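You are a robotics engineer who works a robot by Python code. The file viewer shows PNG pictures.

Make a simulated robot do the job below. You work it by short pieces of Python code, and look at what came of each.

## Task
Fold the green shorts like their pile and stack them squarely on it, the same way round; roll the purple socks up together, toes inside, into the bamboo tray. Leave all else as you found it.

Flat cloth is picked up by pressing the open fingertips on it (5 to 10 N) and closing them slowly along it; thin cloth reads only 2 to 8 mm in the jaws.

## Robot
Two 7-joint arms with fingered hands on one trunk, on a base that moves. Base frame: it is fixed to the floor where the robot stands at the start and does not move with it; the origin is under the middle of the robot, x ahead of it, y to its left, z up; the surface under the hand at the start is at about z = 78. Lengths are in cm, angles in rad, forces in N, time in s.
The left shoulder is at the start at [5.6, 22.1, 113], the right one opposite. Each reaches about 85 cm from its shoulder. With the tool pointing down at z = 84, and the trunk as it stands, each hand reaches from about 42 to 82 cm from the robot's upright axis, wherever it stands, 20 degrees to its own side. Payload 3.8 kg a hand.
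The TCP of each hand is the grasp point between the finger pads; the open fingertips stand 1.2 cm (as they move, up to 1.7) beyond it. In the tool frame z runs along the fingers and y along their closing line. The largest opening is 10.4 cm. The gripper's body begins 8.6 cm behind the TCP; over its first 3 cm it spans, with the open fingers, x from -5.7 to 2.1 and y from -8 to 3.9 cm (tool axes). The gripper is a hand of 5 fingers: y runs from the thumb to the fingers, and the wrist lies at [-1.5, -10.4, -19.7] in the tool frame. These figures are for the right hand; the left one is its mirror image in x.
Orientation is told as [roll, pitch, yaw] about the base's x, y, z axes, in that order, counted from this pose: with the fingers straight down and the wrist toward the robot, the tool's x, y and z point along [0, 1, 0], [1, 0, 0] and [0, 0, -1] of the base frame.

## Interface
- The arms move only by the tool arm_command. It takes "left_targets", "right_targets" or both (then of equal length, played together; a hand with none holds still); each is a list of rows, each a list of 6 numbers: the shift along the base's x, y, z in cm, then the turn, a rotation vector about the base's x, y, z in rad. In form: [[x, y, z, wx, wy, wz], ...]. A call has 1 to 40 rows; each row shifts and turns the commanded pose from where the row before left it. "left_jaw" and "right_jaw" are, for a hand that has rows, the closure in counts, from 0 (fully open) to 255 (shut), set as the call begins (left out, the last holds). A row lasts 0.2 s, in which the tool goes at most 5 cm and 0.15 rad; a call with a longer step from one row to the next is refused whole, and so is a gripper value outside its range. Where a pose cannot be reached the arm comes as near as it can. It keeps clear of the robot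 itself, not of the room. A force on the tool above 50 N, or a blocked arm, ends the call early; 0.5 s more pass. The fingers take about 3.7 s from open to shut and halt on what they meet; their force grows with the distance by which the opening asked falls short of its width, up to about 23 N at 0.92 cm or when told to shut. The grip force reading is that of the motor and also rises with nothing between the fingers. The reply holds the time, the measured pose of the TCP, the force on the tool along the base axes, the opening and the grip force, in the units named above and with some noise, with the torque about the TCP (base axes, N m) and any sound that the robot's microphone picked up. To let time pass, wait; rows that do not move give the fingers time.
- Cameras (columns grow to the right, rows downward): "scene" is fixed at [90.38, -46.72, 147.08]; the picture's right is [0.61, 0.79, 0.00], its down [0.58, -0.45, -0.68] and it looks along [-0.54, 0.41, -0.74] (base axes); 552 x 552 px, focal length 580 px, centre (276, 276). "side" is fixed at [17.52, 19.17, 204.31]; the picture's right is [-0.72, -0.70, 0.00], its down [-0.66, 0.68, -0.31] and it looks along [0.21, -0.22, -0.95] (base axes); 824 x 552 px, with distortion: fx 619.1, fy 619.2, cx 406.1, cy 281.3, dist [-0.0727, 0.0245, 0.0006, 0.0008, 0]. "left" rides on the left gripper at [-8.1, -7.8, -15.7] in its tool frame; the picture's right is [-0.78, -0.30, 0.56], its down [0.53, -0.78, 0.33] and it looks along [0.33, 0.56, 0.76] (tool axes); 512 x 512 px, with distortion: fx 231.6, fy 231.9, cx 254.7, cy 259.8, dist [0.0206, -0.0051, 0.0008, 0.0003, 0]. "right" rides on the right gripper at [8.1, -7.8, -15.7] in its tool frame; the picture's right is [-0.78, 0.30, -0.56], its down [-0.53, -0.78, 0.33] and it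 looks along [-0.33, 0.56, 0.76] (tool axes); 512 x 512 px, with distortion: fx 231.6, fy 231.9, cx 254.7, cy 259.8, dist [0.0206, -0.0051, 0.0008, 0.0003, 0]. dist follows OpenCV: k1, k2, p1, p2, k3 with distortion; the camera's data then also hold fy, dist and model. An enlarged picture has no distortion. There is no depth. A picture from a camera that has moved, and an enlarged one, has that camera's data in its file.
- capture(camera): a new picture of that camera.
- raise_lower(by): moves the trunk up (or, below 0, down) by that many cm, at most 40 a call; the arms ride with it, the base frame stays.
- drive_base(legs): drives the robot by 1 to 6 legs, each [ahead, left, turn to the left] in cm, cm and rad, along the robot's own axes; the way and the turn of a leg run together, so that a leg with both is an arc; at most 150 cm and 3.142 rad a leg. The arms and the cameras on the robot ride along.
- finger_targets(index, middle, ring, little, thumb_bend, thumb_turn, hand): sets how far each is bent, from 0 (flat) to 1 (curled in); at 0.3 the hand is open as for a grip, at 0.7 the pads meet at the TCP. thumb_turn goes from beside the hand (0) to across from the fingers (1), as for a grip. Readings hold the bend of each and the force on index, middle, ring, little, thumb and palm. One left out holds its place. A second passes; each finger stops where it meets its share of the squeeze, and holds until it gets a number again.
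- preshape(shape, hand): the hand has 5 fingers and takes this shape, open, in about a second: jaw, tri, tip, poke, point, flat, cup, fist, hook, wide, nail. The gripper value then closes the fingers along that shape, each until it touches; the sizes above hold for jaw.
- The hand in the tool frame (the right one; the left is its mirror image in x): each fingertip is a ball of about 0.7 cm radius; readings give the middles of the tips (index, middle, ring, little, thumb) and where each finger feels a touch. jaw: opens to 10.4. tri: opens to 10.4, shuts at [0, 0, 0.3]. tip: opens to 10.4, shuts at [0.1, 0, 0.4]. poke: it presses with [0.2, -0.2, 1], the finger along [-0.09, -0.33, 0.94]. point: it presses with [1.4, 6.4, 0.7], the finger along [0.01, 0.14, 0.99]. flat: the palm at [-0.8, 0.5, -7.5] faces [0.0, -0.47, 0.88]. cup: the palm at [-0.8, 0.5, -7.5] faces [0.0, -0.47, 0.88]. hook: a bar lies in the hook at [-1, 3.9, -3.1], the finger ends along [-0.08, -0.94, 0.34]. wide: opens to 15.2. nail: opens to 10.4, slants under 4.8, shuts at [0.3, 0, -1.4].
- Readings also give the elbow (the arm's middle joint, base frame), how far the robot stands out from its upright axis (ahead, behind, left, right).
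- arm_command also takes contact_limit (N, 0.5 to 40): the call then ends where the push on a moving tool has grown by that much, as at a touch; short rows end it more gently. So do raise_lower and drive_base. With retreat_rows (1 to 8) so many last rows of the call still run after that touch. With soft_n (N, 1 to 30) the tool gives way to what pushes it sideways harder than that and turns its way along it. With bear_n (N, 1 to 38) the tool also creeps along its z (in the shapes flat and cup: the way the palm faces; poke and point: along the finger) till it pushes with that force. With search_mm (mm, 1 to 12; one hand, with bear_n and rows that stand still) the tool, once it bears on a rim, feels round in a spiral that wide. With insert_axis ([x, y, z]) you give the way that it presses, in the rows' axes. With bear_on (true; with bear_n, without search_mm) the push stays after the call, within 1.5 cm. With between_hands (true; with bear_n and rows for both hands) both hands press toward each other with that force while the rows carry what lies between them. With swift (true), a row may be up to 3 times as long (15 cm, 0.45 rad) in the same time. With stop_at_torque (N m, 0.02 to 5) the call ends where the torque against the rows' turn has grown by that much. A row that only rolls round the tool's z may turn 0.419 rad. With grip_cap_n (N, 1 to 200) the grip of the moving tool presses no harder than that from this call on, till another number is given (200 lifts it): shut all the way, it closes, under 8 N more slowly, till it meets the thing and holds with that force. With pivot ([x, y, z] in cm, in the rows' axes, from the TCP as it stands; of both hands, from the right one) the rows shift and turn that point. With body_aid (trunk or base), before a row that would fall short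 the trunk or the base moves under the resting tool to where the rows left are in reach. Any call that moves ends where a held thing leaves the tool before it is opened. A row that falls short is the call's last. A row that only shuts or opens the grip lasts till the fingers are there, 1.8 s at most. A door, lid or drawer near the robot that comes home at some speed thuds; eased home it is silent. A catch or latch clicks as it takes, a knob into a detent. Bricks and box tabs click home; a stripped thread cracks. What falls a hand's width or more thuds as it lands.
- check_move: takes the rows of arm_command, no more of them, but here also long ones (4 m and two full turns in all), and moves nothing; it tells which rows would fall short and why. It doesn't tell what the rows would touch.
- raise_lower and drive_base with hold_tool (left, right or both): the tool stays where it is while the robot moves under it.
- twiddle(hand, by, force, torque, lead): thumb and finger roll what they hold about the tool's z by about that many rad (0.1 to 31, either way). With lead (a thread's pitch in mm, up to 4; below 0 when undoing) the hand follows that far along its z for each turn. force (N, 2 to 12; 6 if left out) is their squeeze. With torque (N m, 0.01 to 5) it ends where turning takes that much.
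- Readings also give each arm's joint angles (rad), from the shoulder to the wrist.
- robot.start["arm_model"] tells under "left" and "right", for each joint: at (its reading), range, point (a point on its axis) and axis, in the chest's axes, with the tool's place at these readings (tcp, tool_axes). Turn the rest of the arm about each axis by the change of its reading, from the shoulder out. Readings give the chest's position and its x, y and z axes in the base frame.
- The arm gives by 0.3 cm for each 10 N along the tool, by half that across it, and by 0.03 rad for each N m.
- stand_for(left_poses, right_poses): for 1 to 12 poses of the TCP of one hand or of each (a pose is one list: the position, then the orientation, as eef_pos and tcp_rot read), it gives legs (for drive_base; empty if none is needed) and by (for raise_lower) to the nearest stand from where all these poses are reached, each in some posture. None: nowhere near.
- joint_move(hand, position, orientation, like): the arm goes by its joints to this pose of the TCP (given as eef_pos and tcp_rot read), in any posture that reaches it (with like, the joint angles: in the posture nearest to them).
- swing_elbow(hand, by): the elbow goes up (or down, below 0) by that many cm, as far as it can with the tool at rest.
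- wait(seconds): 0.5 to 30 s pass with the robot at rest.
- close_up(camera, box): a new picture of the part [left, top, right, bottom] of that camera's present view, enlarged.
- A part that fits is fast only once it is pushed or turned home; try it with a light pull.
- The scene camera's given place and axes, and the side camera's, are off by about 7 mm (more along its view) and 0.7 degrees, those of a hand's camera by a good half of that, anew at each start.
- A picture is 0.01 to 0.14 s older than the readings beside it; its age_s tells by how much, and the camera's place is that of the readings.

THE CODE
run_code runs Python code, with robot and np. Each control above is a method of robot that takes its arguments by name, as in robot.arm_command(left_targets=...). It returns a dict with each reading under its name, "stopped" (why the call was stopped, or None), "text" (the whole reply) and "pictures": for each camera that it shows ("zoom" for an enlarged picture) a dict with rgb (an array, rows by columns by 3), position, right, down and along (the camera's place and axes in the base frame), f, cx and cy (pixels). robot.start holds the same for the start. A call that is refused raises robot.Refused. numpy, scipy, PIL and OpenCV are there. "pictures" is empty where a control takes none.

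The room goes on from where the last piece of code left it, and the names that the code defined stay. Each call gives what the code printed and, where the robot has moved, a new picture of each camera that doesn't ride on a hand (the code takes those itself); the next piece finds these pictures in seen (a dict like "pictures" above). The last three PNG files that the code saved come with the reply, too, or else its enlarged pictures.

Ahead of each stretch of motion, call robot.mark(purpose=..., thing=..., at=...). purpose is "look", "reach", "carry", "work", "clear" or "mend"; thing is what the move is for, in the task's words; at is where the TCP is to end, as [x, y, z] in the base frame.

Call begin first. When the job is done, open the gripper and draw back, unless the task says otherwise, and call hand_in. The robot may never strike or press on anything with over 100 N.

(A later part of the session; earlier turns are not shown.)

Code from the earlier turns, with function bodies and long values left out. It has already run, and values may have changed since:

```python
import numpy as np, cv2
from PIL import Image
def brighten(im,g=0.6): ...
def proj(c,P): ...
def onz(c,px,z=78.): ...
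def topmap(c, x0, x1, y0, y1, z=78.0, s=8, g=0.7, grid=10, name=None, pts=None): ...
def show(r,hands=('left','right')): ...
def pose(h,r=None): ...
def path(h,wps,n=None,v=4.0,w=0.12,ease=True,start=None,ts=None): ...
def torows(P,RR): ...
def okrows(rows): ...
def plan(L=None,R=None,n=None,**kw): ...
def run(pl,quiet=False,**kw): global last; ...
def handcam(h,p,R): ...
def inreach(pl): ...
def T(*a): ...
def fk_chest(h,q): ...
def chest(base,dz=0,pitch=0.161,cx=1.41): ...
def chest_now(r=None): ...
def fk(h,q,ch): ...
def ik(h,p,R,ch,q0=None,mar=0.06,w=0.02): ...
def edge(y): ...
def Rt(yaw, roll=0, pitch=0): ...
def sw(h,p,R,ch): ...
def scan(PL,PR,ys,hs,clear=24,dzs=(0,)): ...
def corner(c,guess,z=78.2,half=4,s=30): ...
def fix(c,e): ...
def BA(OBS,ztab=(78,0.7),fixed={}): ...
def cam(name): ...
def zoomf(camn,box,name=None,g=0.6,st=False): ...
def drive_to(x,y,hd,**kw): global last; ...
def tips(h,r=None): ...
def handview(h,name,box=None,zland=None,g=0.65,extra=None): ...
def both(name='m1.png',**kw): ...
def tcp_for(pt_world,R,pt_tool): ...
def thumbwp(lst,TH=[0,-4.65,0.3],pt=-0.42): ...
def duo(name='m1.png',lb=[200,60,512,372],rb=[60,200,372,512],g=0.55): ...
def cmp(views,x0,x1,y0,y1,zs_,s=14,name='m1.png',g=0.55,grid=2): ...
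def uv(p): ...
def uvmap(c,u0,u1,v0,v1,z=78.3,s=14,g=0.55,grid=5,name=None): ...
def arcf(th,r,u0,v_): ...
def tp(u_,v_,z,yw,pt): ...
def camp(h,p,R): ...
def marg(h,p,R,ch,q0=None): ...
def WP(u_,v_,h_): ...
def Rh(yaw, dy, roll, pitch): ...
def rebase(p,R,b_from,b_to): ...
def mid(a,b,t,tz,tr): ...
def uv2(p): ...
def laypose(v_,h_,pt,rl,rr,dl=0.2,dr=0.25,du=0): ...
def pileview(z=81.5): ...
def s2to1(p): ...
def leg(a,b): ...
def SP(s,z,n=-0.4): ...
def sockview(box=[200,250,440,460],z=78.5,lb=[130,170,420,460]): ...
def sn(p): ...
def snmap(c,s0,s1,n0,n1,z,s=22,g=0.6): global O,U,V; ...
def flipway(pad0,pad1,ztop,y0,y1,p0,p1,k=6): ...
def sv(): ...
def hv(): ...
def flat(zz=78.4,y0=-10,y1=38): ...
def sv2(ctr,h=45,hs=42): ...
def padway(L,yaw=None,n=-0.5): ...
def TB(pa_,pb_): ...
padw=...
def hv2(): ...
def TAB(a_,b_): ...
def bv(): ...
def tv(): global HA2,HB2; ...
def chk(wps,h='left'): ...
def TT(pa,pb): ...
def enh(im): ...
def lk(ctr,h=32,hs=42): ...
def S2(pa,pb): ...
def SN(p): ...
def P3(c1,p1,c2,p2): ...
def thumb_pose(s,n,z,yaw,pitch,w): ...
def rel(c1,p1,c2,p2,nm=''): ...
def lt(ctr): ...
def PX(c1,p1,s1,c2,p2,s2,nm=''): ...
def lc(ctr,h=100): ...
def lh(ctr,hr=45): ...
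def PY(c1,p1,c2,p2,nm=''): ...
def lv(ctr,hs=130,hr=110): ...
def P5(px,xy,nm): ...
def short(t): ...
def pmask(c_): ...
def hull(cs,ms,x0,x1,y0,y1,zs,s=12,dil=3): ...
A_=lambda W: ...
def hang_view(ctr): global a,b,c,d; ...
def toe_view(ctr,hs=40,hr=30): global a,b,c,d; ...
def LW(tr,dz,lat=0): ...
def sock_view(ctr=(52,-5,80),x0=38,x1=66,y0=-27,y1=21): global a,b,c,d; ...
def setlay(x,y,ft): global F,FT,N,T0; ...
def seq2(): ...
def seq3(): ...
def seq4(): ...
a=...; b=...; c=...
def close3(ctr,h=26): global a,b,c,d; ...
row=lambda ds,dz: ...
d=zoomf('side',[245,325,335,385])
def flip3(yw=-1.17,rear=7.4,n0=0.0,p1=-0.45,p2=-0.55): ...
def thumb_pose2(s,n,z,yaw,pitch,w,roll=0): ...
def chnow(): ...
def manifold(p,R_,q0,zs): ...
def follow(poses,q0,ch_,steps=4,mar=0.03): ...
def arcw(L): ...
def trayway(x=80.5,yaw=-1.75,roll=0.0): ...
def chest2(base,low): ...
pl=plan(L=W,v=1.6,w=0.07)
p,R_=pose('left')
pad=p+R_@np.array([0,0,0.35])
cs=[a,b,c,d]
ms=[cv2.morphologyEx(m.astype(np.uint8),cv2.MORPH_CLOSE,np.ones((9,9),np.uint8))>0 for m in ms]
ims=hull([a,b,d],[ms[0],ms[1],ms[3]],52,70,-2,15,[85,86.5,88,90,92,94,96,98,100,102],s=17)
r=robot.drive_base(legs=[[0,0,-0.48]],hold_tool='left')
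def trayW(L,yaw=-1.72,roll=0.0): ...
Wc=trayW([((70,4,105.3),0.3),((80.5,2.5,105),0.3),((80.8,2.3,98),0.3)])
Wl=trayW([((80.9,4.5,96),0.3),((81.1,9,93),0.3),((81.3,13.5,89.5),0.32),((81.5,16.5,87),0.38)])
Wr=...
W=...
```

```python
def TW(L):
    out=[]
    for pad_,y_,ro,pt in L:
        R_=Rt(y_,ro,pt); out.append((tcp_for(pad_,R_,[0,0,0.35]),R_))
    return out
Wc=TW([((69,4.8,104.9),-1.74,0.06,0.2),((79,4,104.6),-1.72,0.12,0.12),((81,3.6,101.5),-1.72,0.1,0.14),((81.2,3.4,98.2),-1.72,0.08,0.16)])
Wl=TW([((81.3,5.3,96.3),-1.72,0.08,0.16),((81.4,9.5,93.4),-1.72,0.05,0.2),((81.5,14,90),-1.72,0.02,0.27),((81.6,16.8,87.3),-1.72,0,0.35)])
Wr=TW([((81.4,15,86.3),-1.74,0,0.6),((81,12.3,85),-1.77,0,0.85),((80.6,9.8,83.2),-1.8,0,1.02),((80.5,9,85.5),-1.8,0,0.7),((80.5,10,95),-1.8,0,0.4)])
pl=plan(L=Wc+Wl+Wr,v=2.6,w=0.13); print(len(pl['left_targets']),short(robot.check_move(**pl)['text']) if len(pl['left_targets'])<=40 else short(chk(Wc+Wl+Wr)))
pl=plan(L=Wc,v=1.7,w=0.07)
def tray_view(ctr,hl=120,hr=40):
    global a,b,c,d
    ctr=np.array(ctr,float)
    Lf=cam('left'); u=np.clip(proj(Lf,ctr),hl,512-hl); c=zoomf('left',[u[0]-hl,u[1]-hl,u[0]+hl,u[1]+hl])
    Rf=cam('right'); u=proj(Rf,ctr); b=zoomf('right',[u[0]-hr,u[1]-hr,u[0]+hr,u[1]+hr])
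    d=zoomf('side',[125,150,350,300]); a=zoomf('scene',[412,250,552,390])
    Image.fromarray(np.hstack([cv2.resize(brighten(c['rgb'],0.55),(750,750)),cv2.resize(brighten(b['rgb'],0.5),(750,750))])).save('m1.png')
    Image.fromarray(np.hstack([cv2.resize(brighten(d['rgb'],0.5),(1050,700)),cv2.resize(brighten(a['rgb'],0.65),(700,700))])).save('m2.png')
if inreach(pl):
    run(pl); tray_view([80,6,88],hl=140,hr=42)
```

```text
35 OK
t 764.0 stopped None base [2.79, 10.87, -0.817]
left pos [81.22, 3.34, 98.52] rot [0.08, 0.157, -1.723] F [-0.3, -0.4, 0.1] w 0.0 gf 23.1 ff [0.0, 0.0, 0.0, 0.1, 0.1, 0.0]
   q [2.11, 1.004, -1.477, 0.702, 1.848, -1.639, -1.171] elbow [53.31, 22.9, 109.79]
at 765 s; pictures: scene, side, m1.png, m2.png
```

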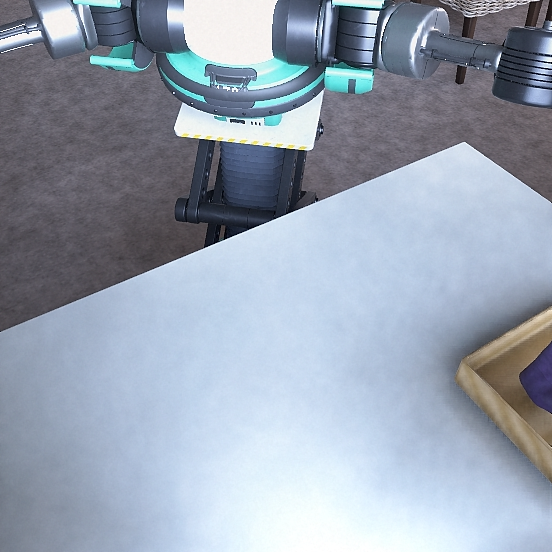

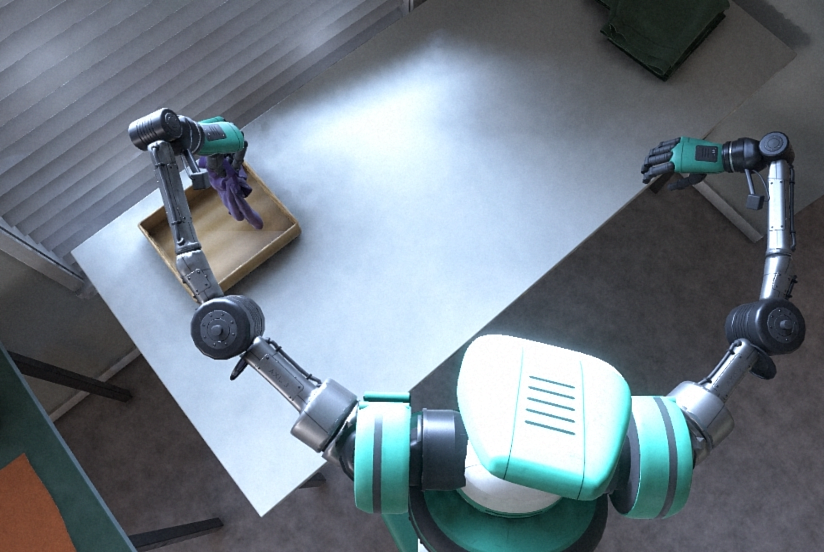

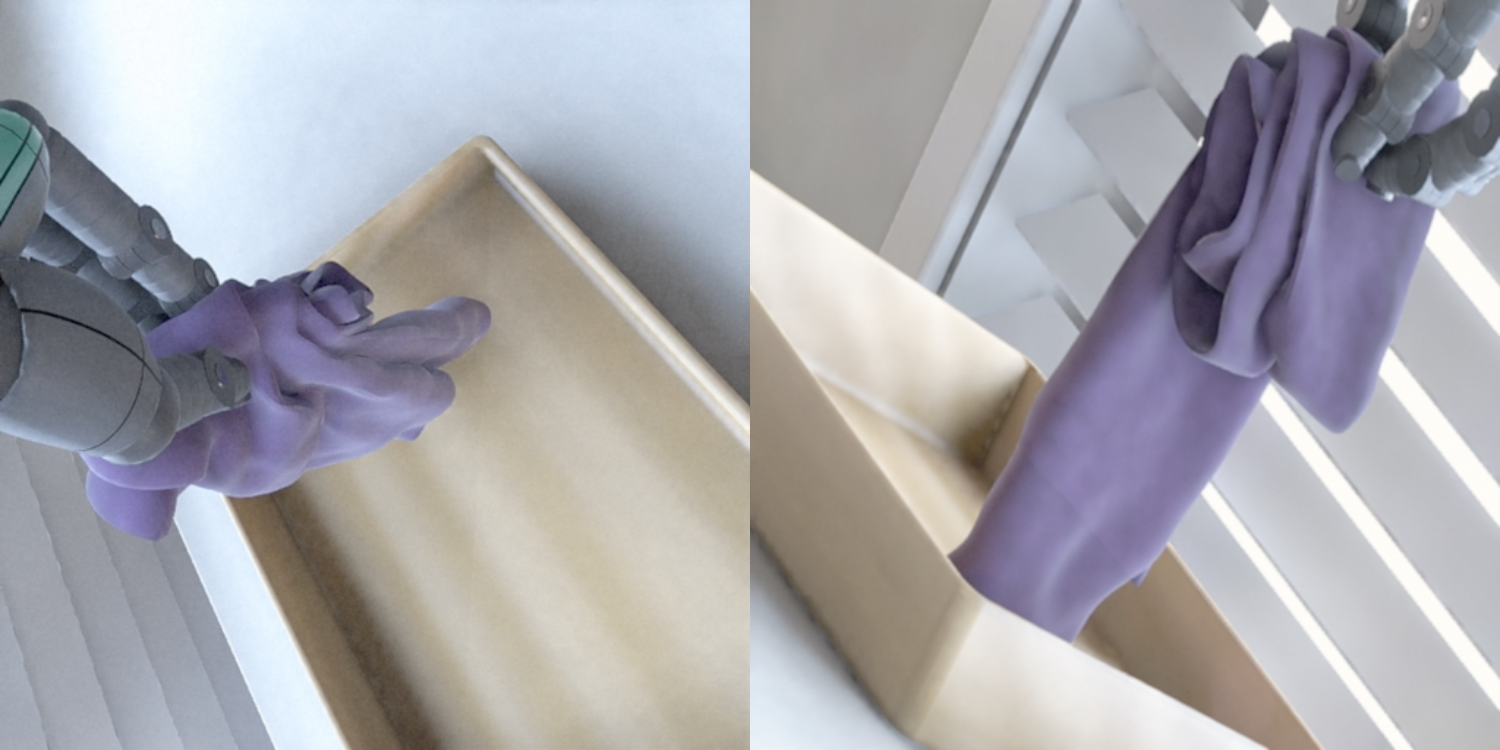

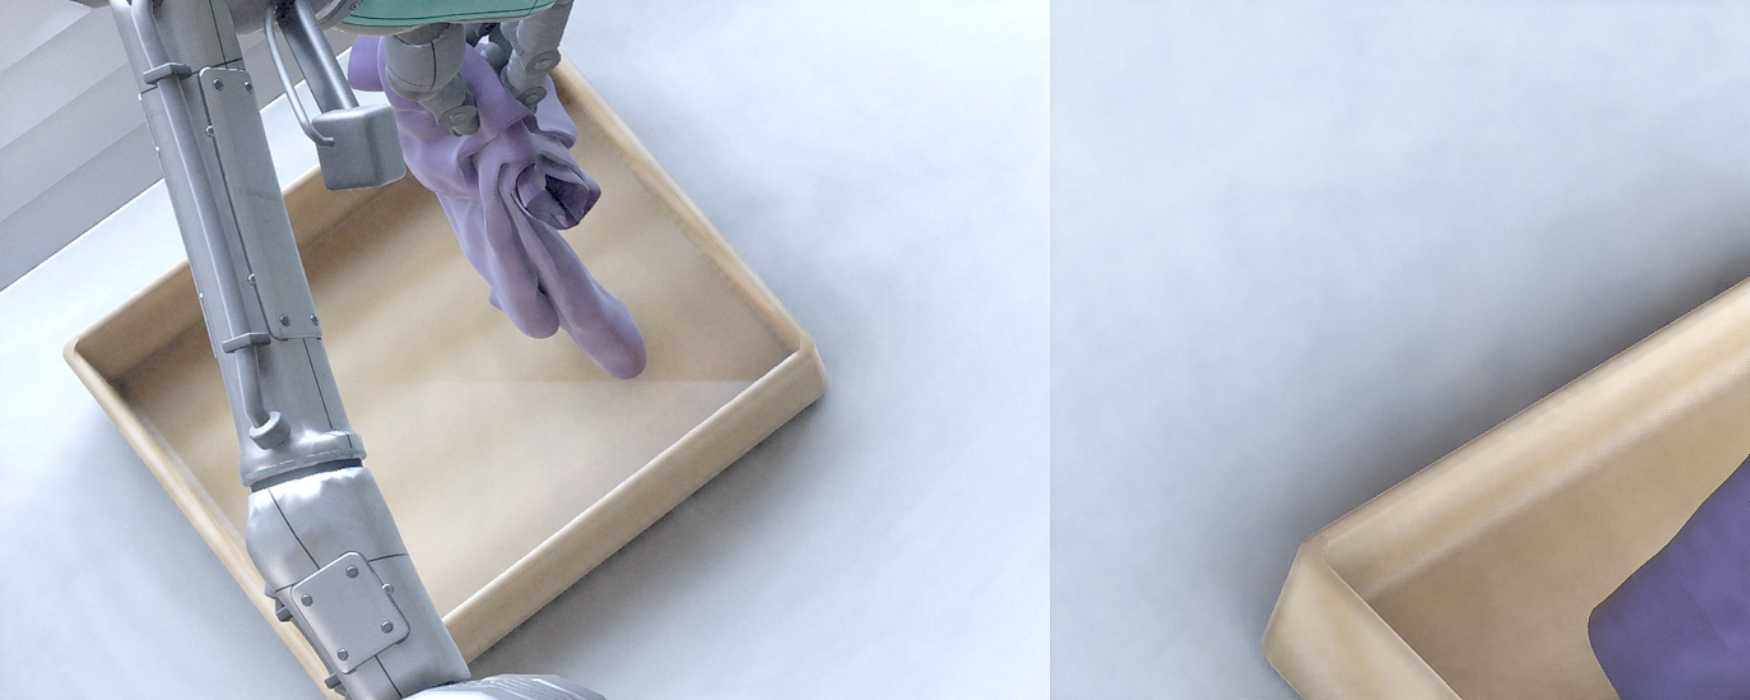

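```python
Wl=TW([((81.25,3.8,97.2),-1.72,0.08,0.16),((81.3,5.8,95.6),-1.72,0.08,0.17),((81.4,8.1,93.8),-1.72,0.06,0.19),((81.45,11.4,92),-1.72,0.04,0.22),((81.5,14.8,89.6),-1.72,0.02,0.27),((81.55,16.2,88.2),-1.72,0.0,0.32)])
pl=plan(L=Wl,v=1.0,w=0.05)
if inreach(pl):
    run(pl); tray_view([81,13,83],hl=140,hr=34)
```

```text
t 770.6 stopped None base [2.79, 10.87, -0.817]
left pos [81.51, 16.06, 88.49] rot [0.004, 0.323, -1.717] F [-0.2, -0.7, 0.5] w 0.0 gf 23.3 ff [0.0, 0.1, 0.0, 0.1, 0.0, 0.0]
   q [1.932, 1.248, -1.491, 0.833, 1.791, -1.628, -1.288] elbow [52.29, 29.41, 105.99]
at 771 s; pictures: scene, side, m1.png, m2.png
```

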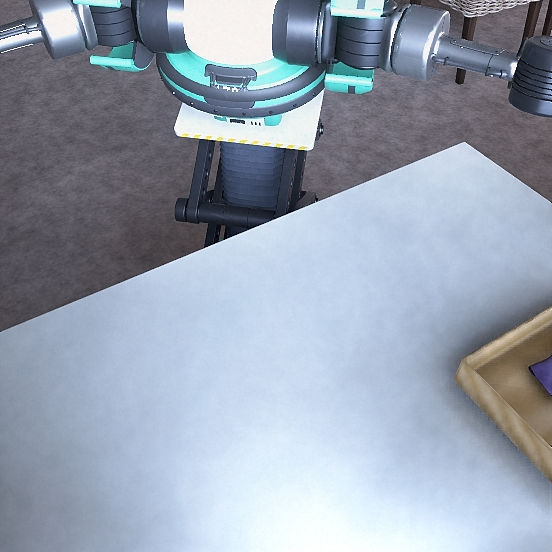

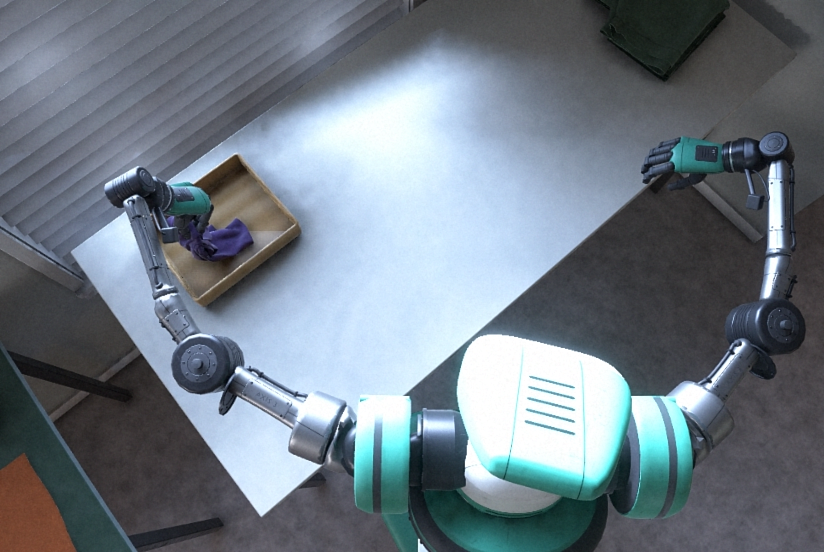

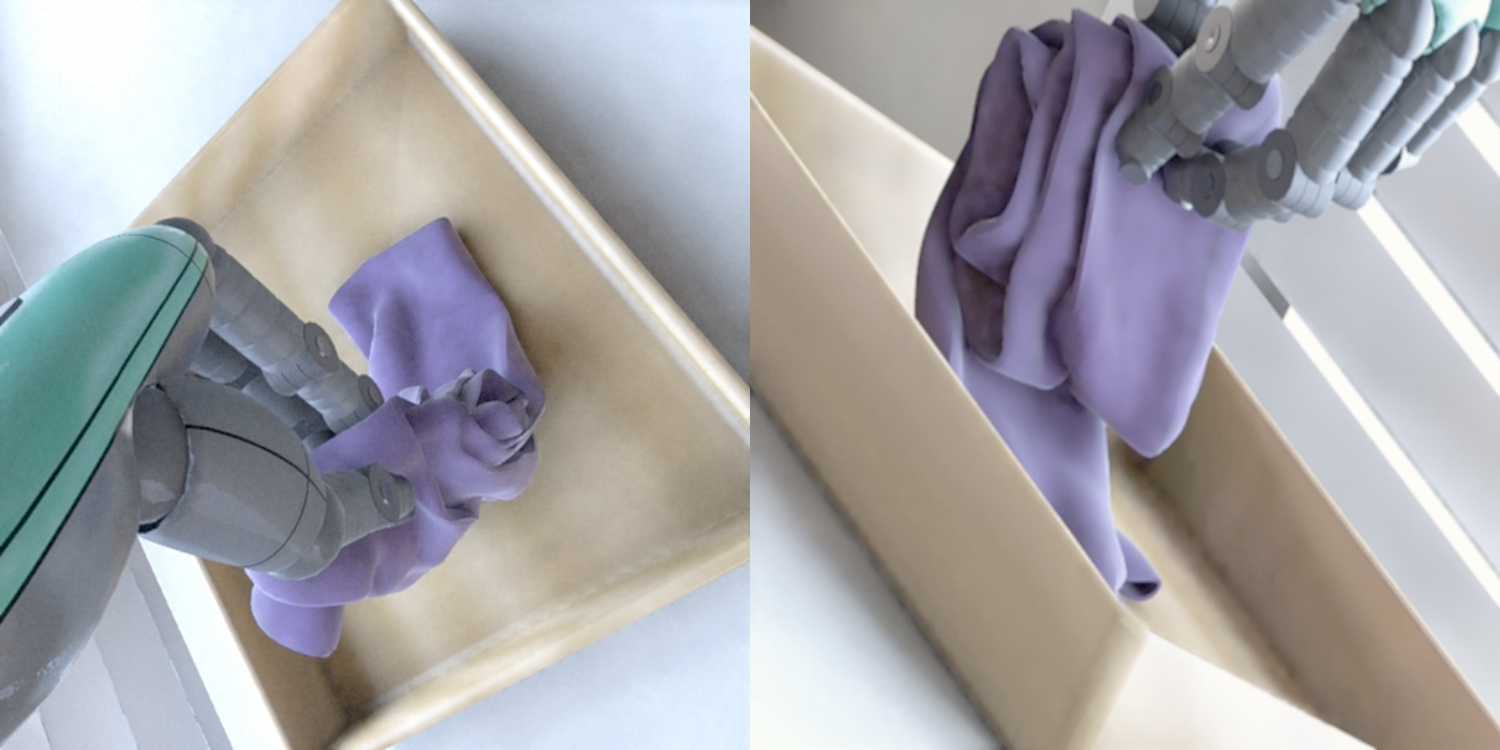

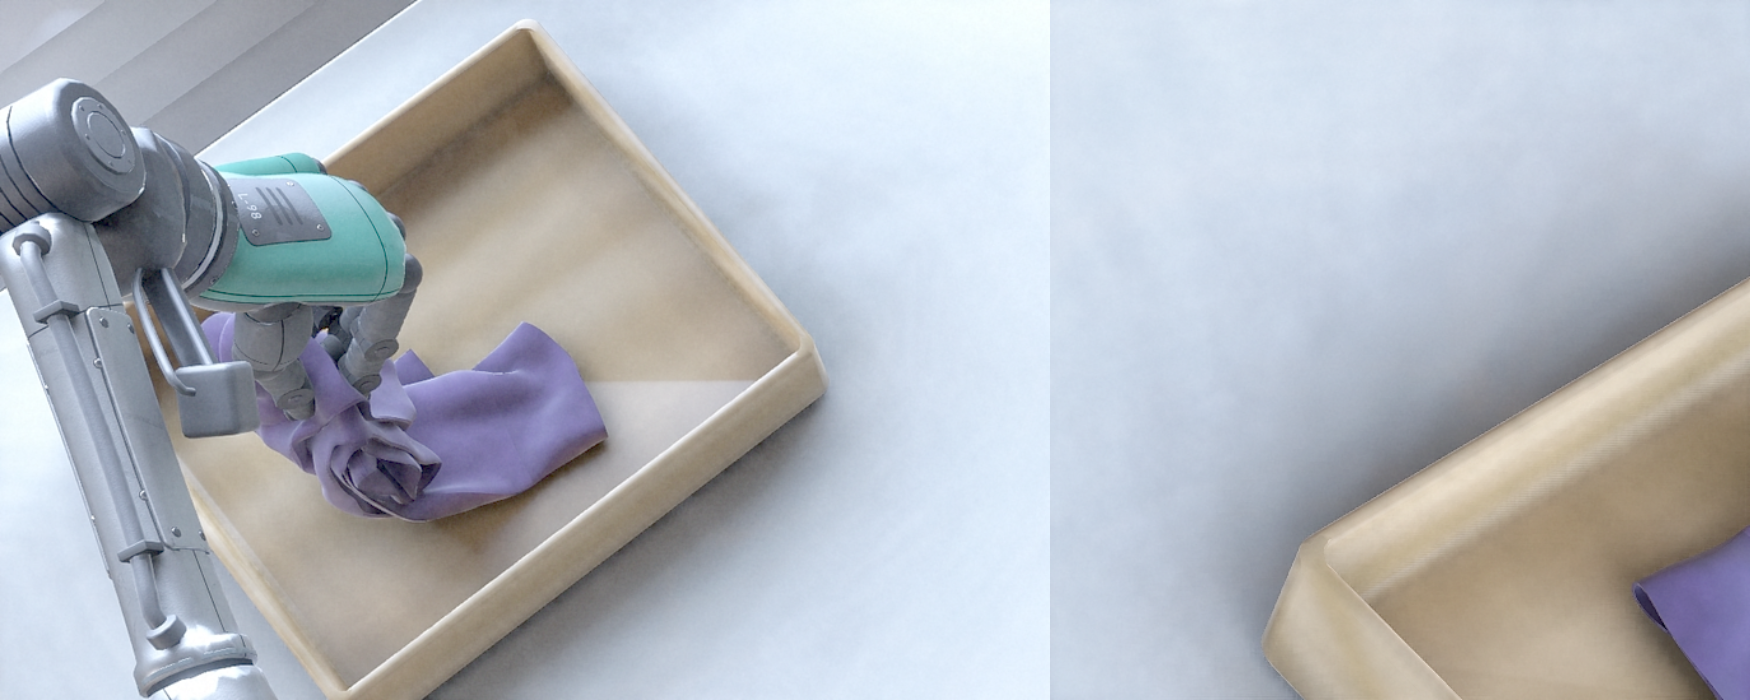

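```python
setlay(81.5,16.2,-1.72)
PX(c,(445,217),750,d,(607,437),1050,'A inner corner'); PX(c,(329,302),750,d,(525,321),1050,'A outer corner')
PX(b,(408,585),750,d,(410,350),1050,'B corner'); print(onz(d,np.array([410,350])*824/1050,79.))
PX(b,(400,458),750,d,(412,415),1050,'core left?'); PX(b,(235,360),750,d,(437,467),1050,'core right?')
d2=zoomf('side',[165,190,285,290-20]); topmap(d2,70,92,0,24,z=79,s=30,grid=2,g=0.48,name='m1.png');
```

```text
A inner corner [75.2  7.9 78.2] s 9.1 n -5.0 [[-3.0, -0.0], [-0.0, 3.0]]
A outer corner [82.4  6.7 78. ] s 9.3 n 2.3 [[-4.0, 0.0], [1.0, 5.0]]
B corner [84.8 11.6 78.9] s 4.1 n 3.9 [[6.0, 2.0], [0.0, 5.0]]
[85.00501183 11.47582881 79.        ]
core left? [82.  13.1 81.3] s 3.0 n 1.0 [[-21.0, -6.0], [-1.0, -16.0]]
core right? [78.1 14.7 81.2] s 2.0 n -3.1 [[9.0, 3.0], [1.0, 6.0]]
at 771 s; pictures: m1.png
```

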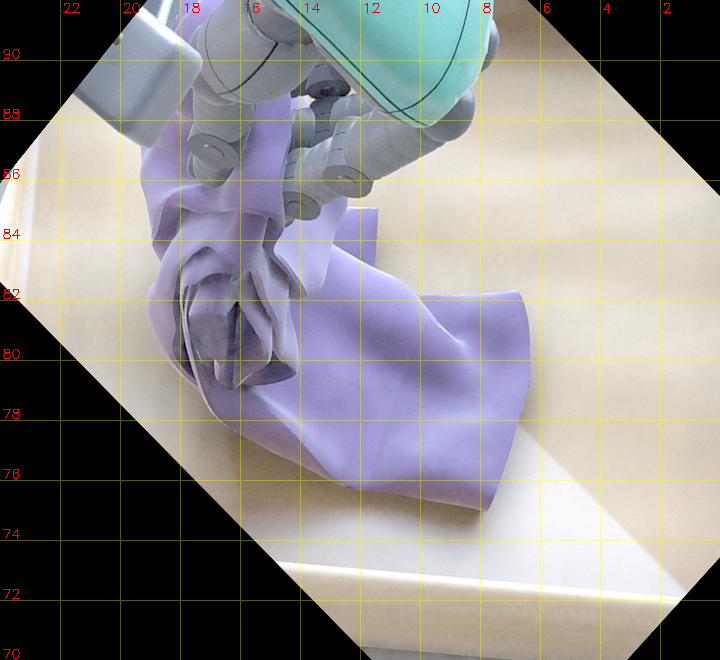

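```python
robot.mark(purpose='work',thing='purple socks: last half turn, in the bamboo tray',at=[80.6,9.9,83.4])
Wa=TW([((81.65,17.6,86.9),-1.72,0,0.38),((81.7,17.9,85.9),-1.72,0,0.46)])
Wb=TW([((81.45,15.6,85.9),-1.73,0,0.62),((81.05,12.8,85.1),-1.75,0,0.83)])
Wd=TW([((80.7,10.1,83.3),-1.77,0,1.02)])
print(short(robot.check_move(**plan(L=Wa+Wb+Wd,v=0.8,w=0.06))['text']))
pl=plan(L=Wa,v=0.6,w=0.04)
if inreach(pl):
    run(pl); tray_view([81,15,82],hl=110,hr=28)
```

```text
OK
t 772.6 stopped None base [2.79, 10.87, -0.817]
left pos [81.72, 17.84, 86.24] rot [-0.005, 0.457, -1.721] F [-0.1, -1.4, 0.8] w 0.0 gf 22.9 ff [0.0, 0.0, 0.1, 0.1, 0.0, 0.2]
   q [1.902, 1.241, -1.524, 0.855, 1.698, -1.618, -1.278] elbow [52.39, 29.21, 105.6]
at 773 s; pictures: scene, side, m1.png, m2.png
```

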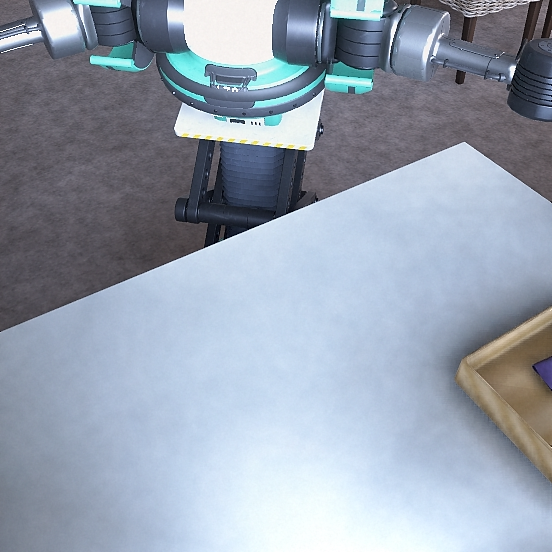

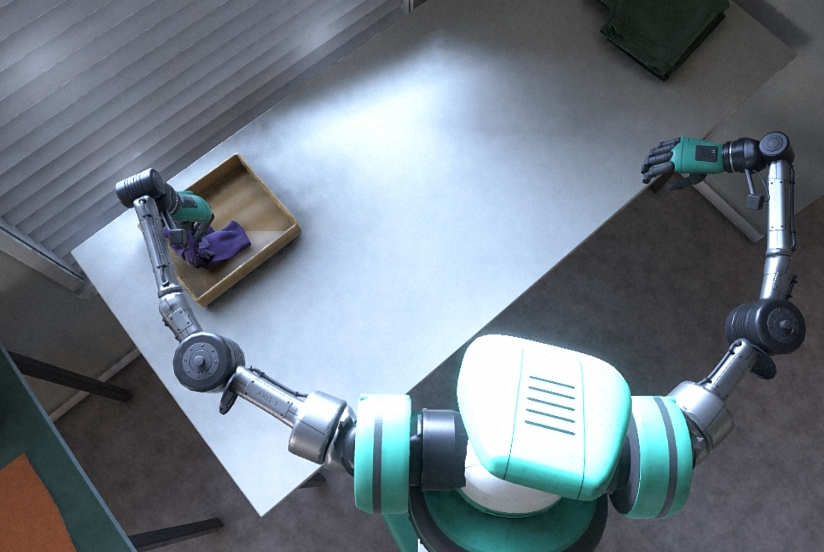

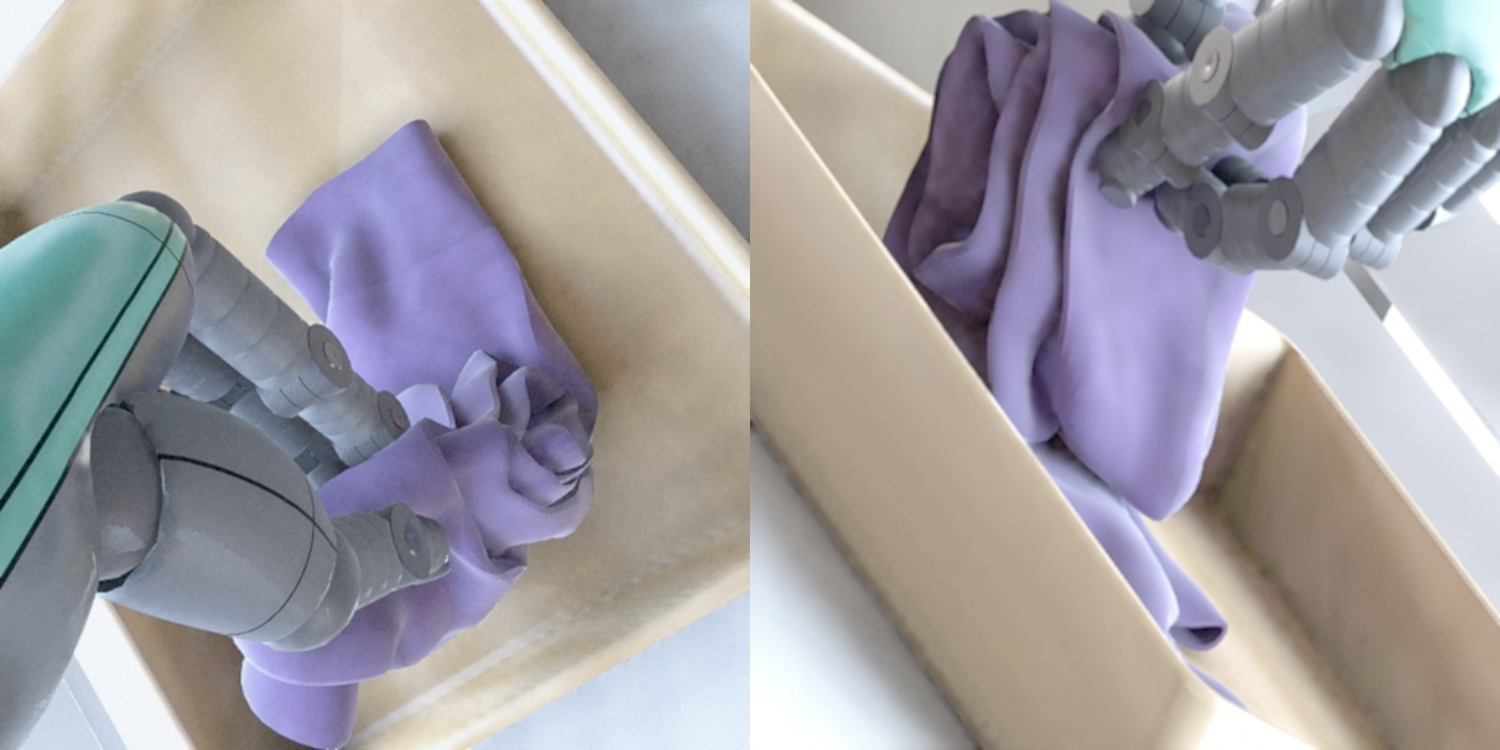

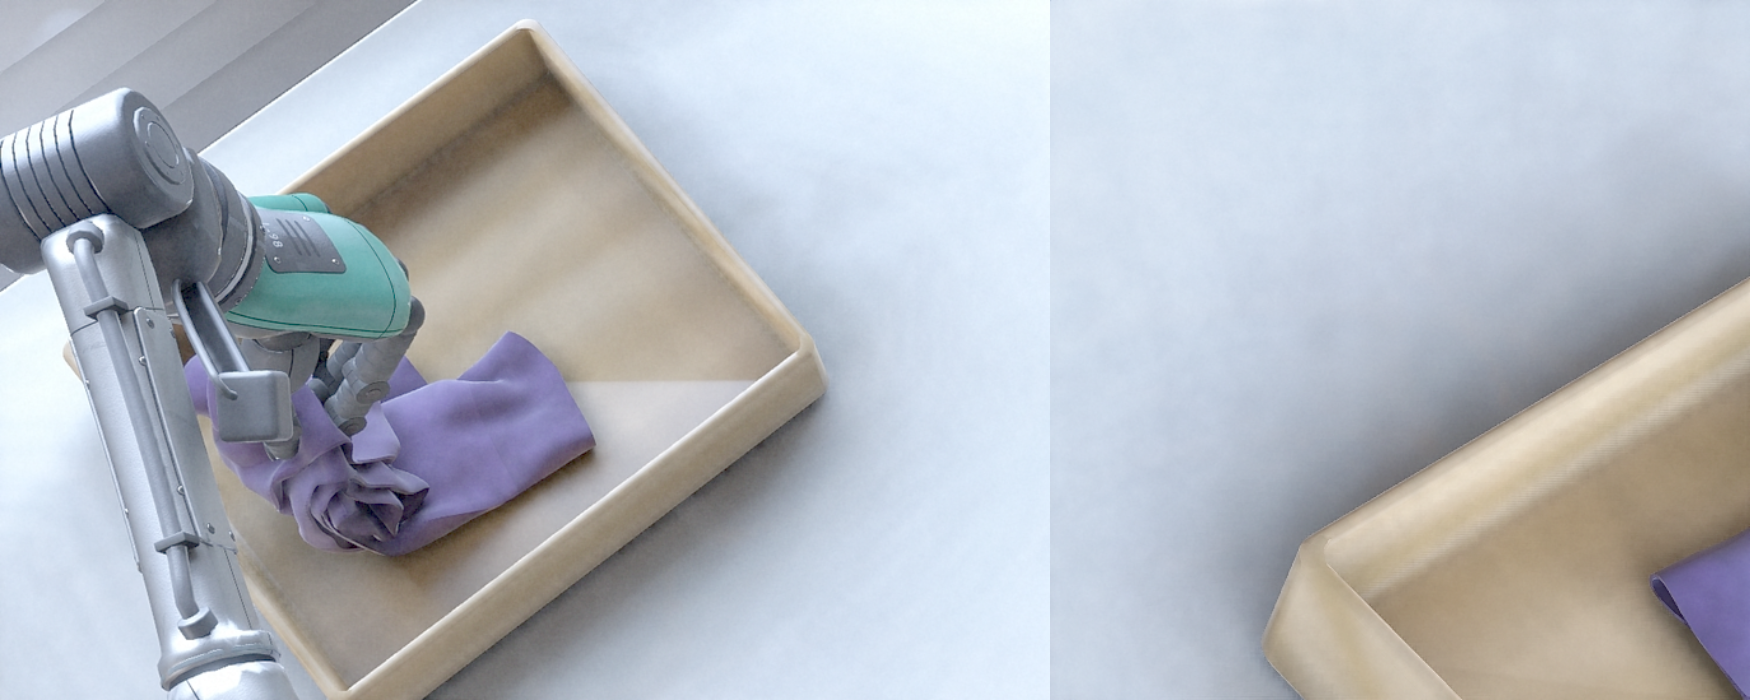

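```python
print('core right',onz(d,np.array([428,490])*824/1050,79.7)); PX(c,(483,351),750,d,(428,490),1050,'core right'); PX(c,(435,385),750,d,(400,450),1050,'core left'); PX(b,(410,520),750,d,(400,450),1050,'core left')
print('A corner',onz(d,np.array([596,447])*824/1050,78.5))
Wb=TW([((81.5,16.0,85.7),-1.73,0,0.61),((81.1,13.2,85.0),-1.75,0,0.82)])
pl=plan(L=Wb,v=0.6,w=0.05)
if inreach(pl):
    run(pl); tray_view([81,14,82],hl=110,hr=28)
```

```text
core right [78.61036337 15.48622219 79.7       ]
core right [78.8 15.8 79.1] s 0.8 n -2.6 [[-6.0, -4.0], [-3.0, 5.0]]
core left [80.5 15.6 80.4] s 0.7 n -0.9 [[-10.0, -5.0], [-3.0, 8.0]]
core left [82.  14.5 79.6] s 1.6 n 0.7 [[-26.0, -8.0], [-1.0, -17.0]]
A corner [75.19002482  8.48257892 78.5       ]
t 775.5 stopped None base [2.79, 10.87, -0.817]
left pos [80.97, 12.92, 85.23] rot [0.003, 0.824, -1.747] F [0.6, -1.2, 1.3] w 0.0 gf 23.0 ff [0.0, 0.0, 0.0, 0.0, 0.0, 0.0]
   q [1.936, 1.049, -1.688, 0.913, 1.471, -1.658, -1.079] elbow [53.71, 23.7, 106.02]
at 776 s; pictures: scene, side, m1.png, m2.png
```

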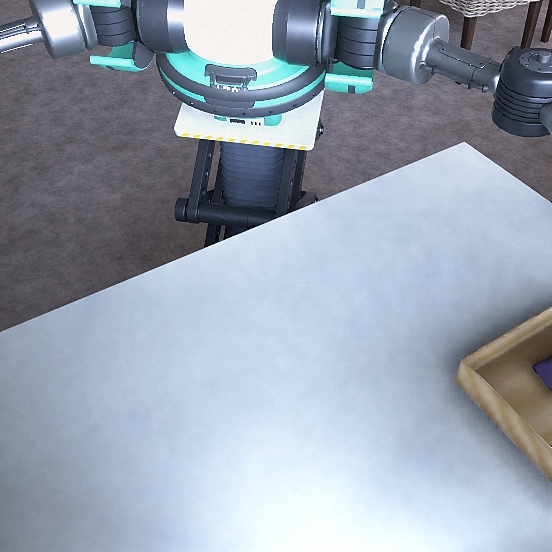

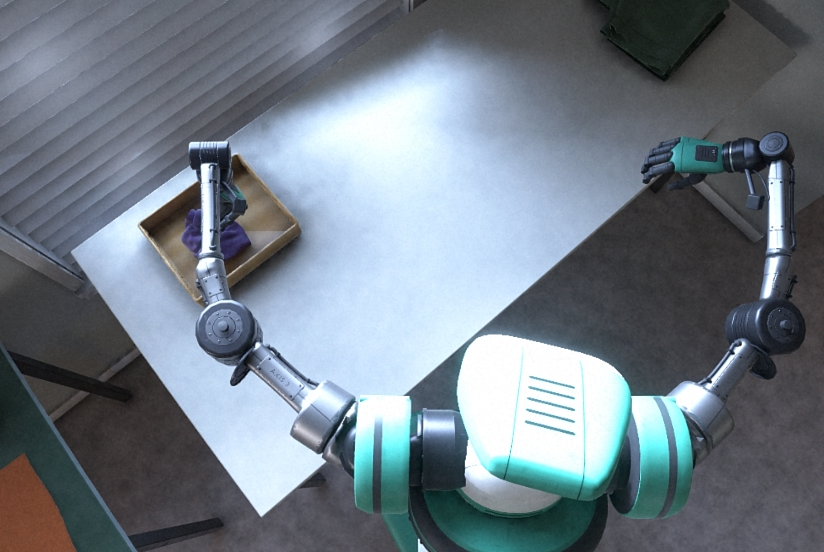

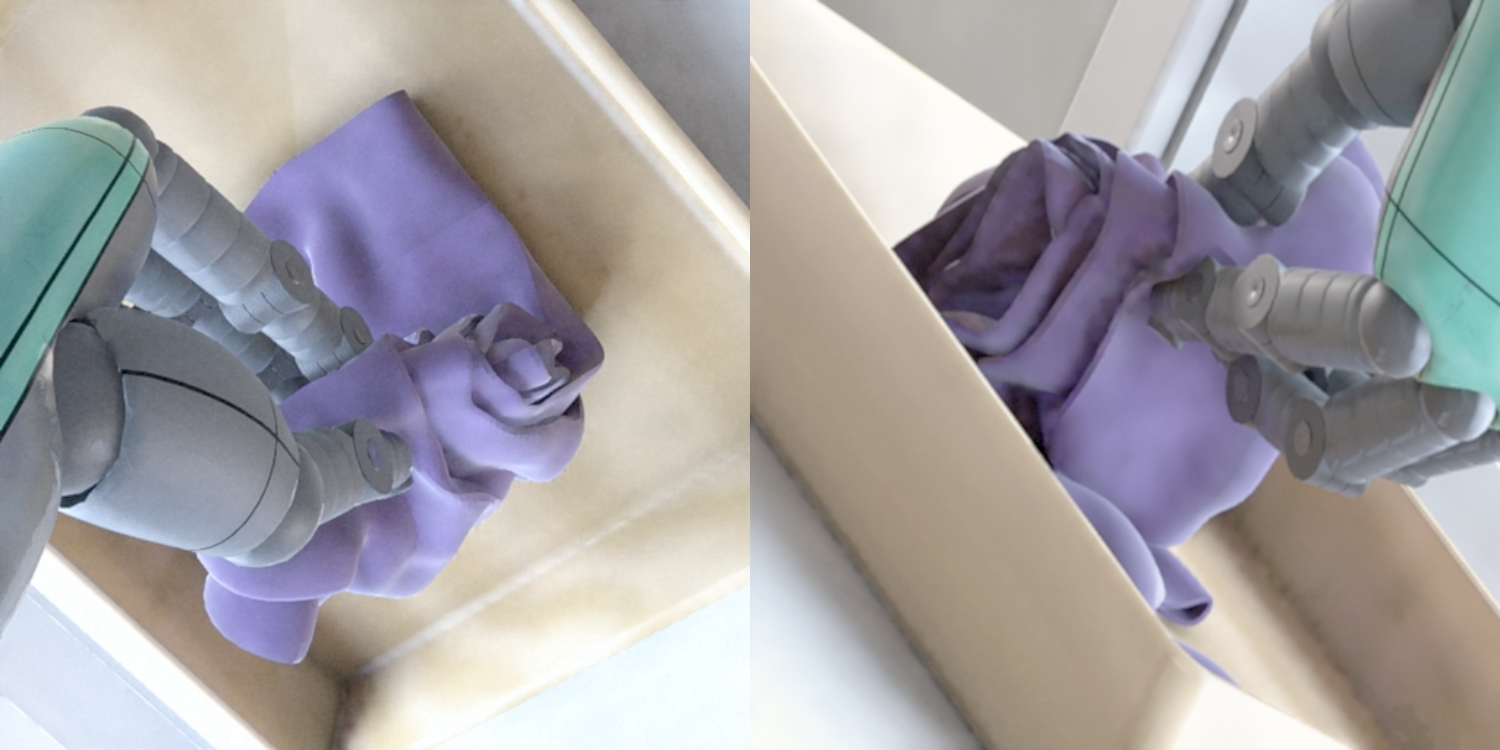

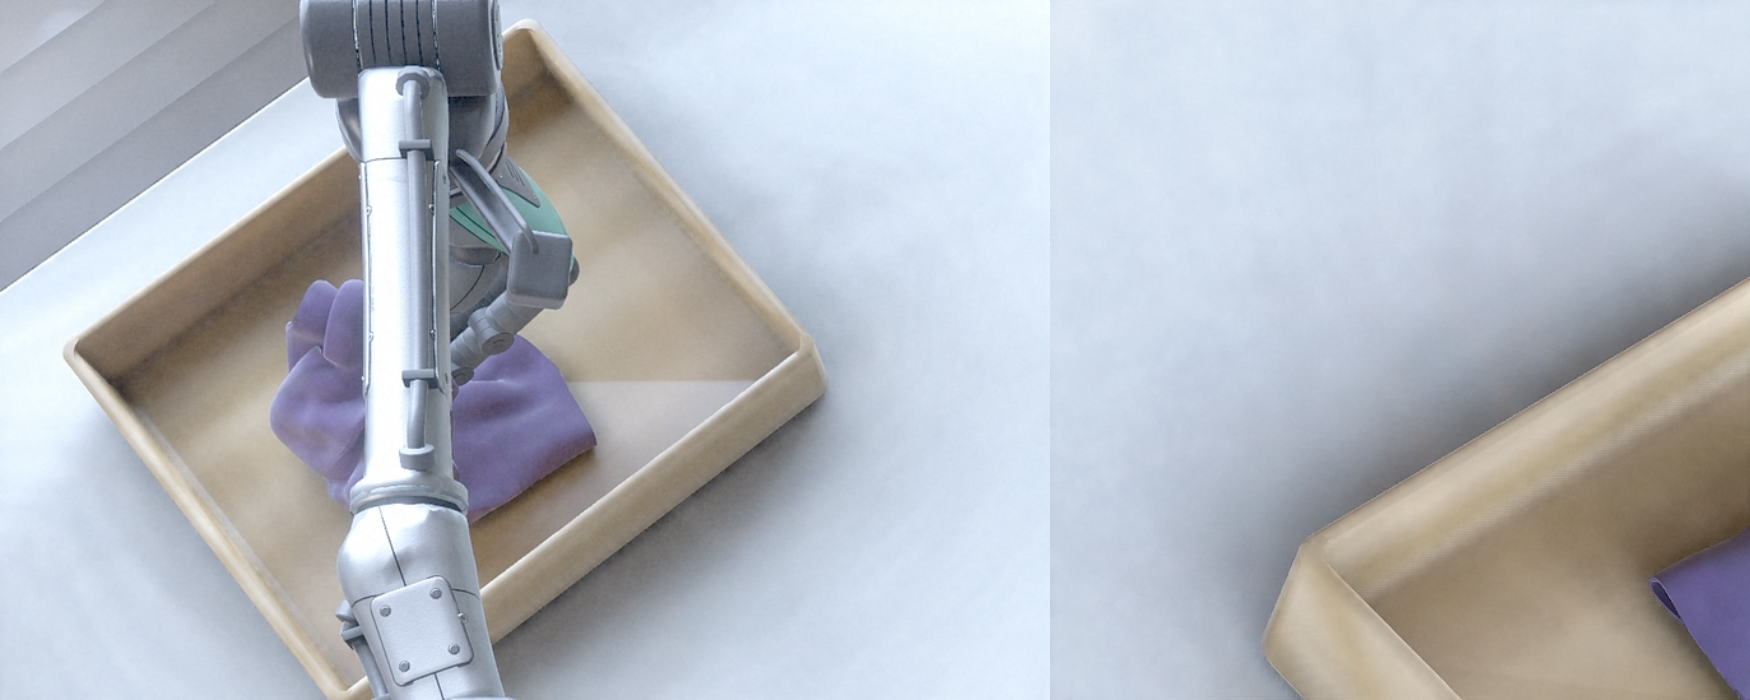

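```python
Wd=TW([((80.8,11.2,84.3),-1.76,0,0.92),((80.55,9.4,83.2),-1.77,0,0.99)])
pl=plan(L=Wd,v=0.55,w=0.04)
if inreach(pl):
    run(pl,contact_limit=5); tray_view([80.7,12,81.5],hl=110,hr=28); print(tips('left').round(1))
```

```text
t 778.7 stopped None base [2.79, 10.87, -0.817]
left pos [80.51, 9.16, 83.36] rot [-0.005, 0.984, -1.78] F [0.4, -1.7, 1.9] w 0.0 gf 23.2 ff [0.0, 0.0, 0.1, 0.0, 0.0, 0.0]
   q [1.88, 0.876, -1.731, 0.815, 1.391, -1.676, -1.03] elbow [53.9, 18.58, 105.08]
[[79.8  9.5 82.7]
 [81.8  9.  82.8]
 [83.3  8.7 83.7]
 [84.4  7.2 83.9]
 [80.6 10.3 84.4]]
at 779 s; pictures: scene, side, m1.png, m2.png
```

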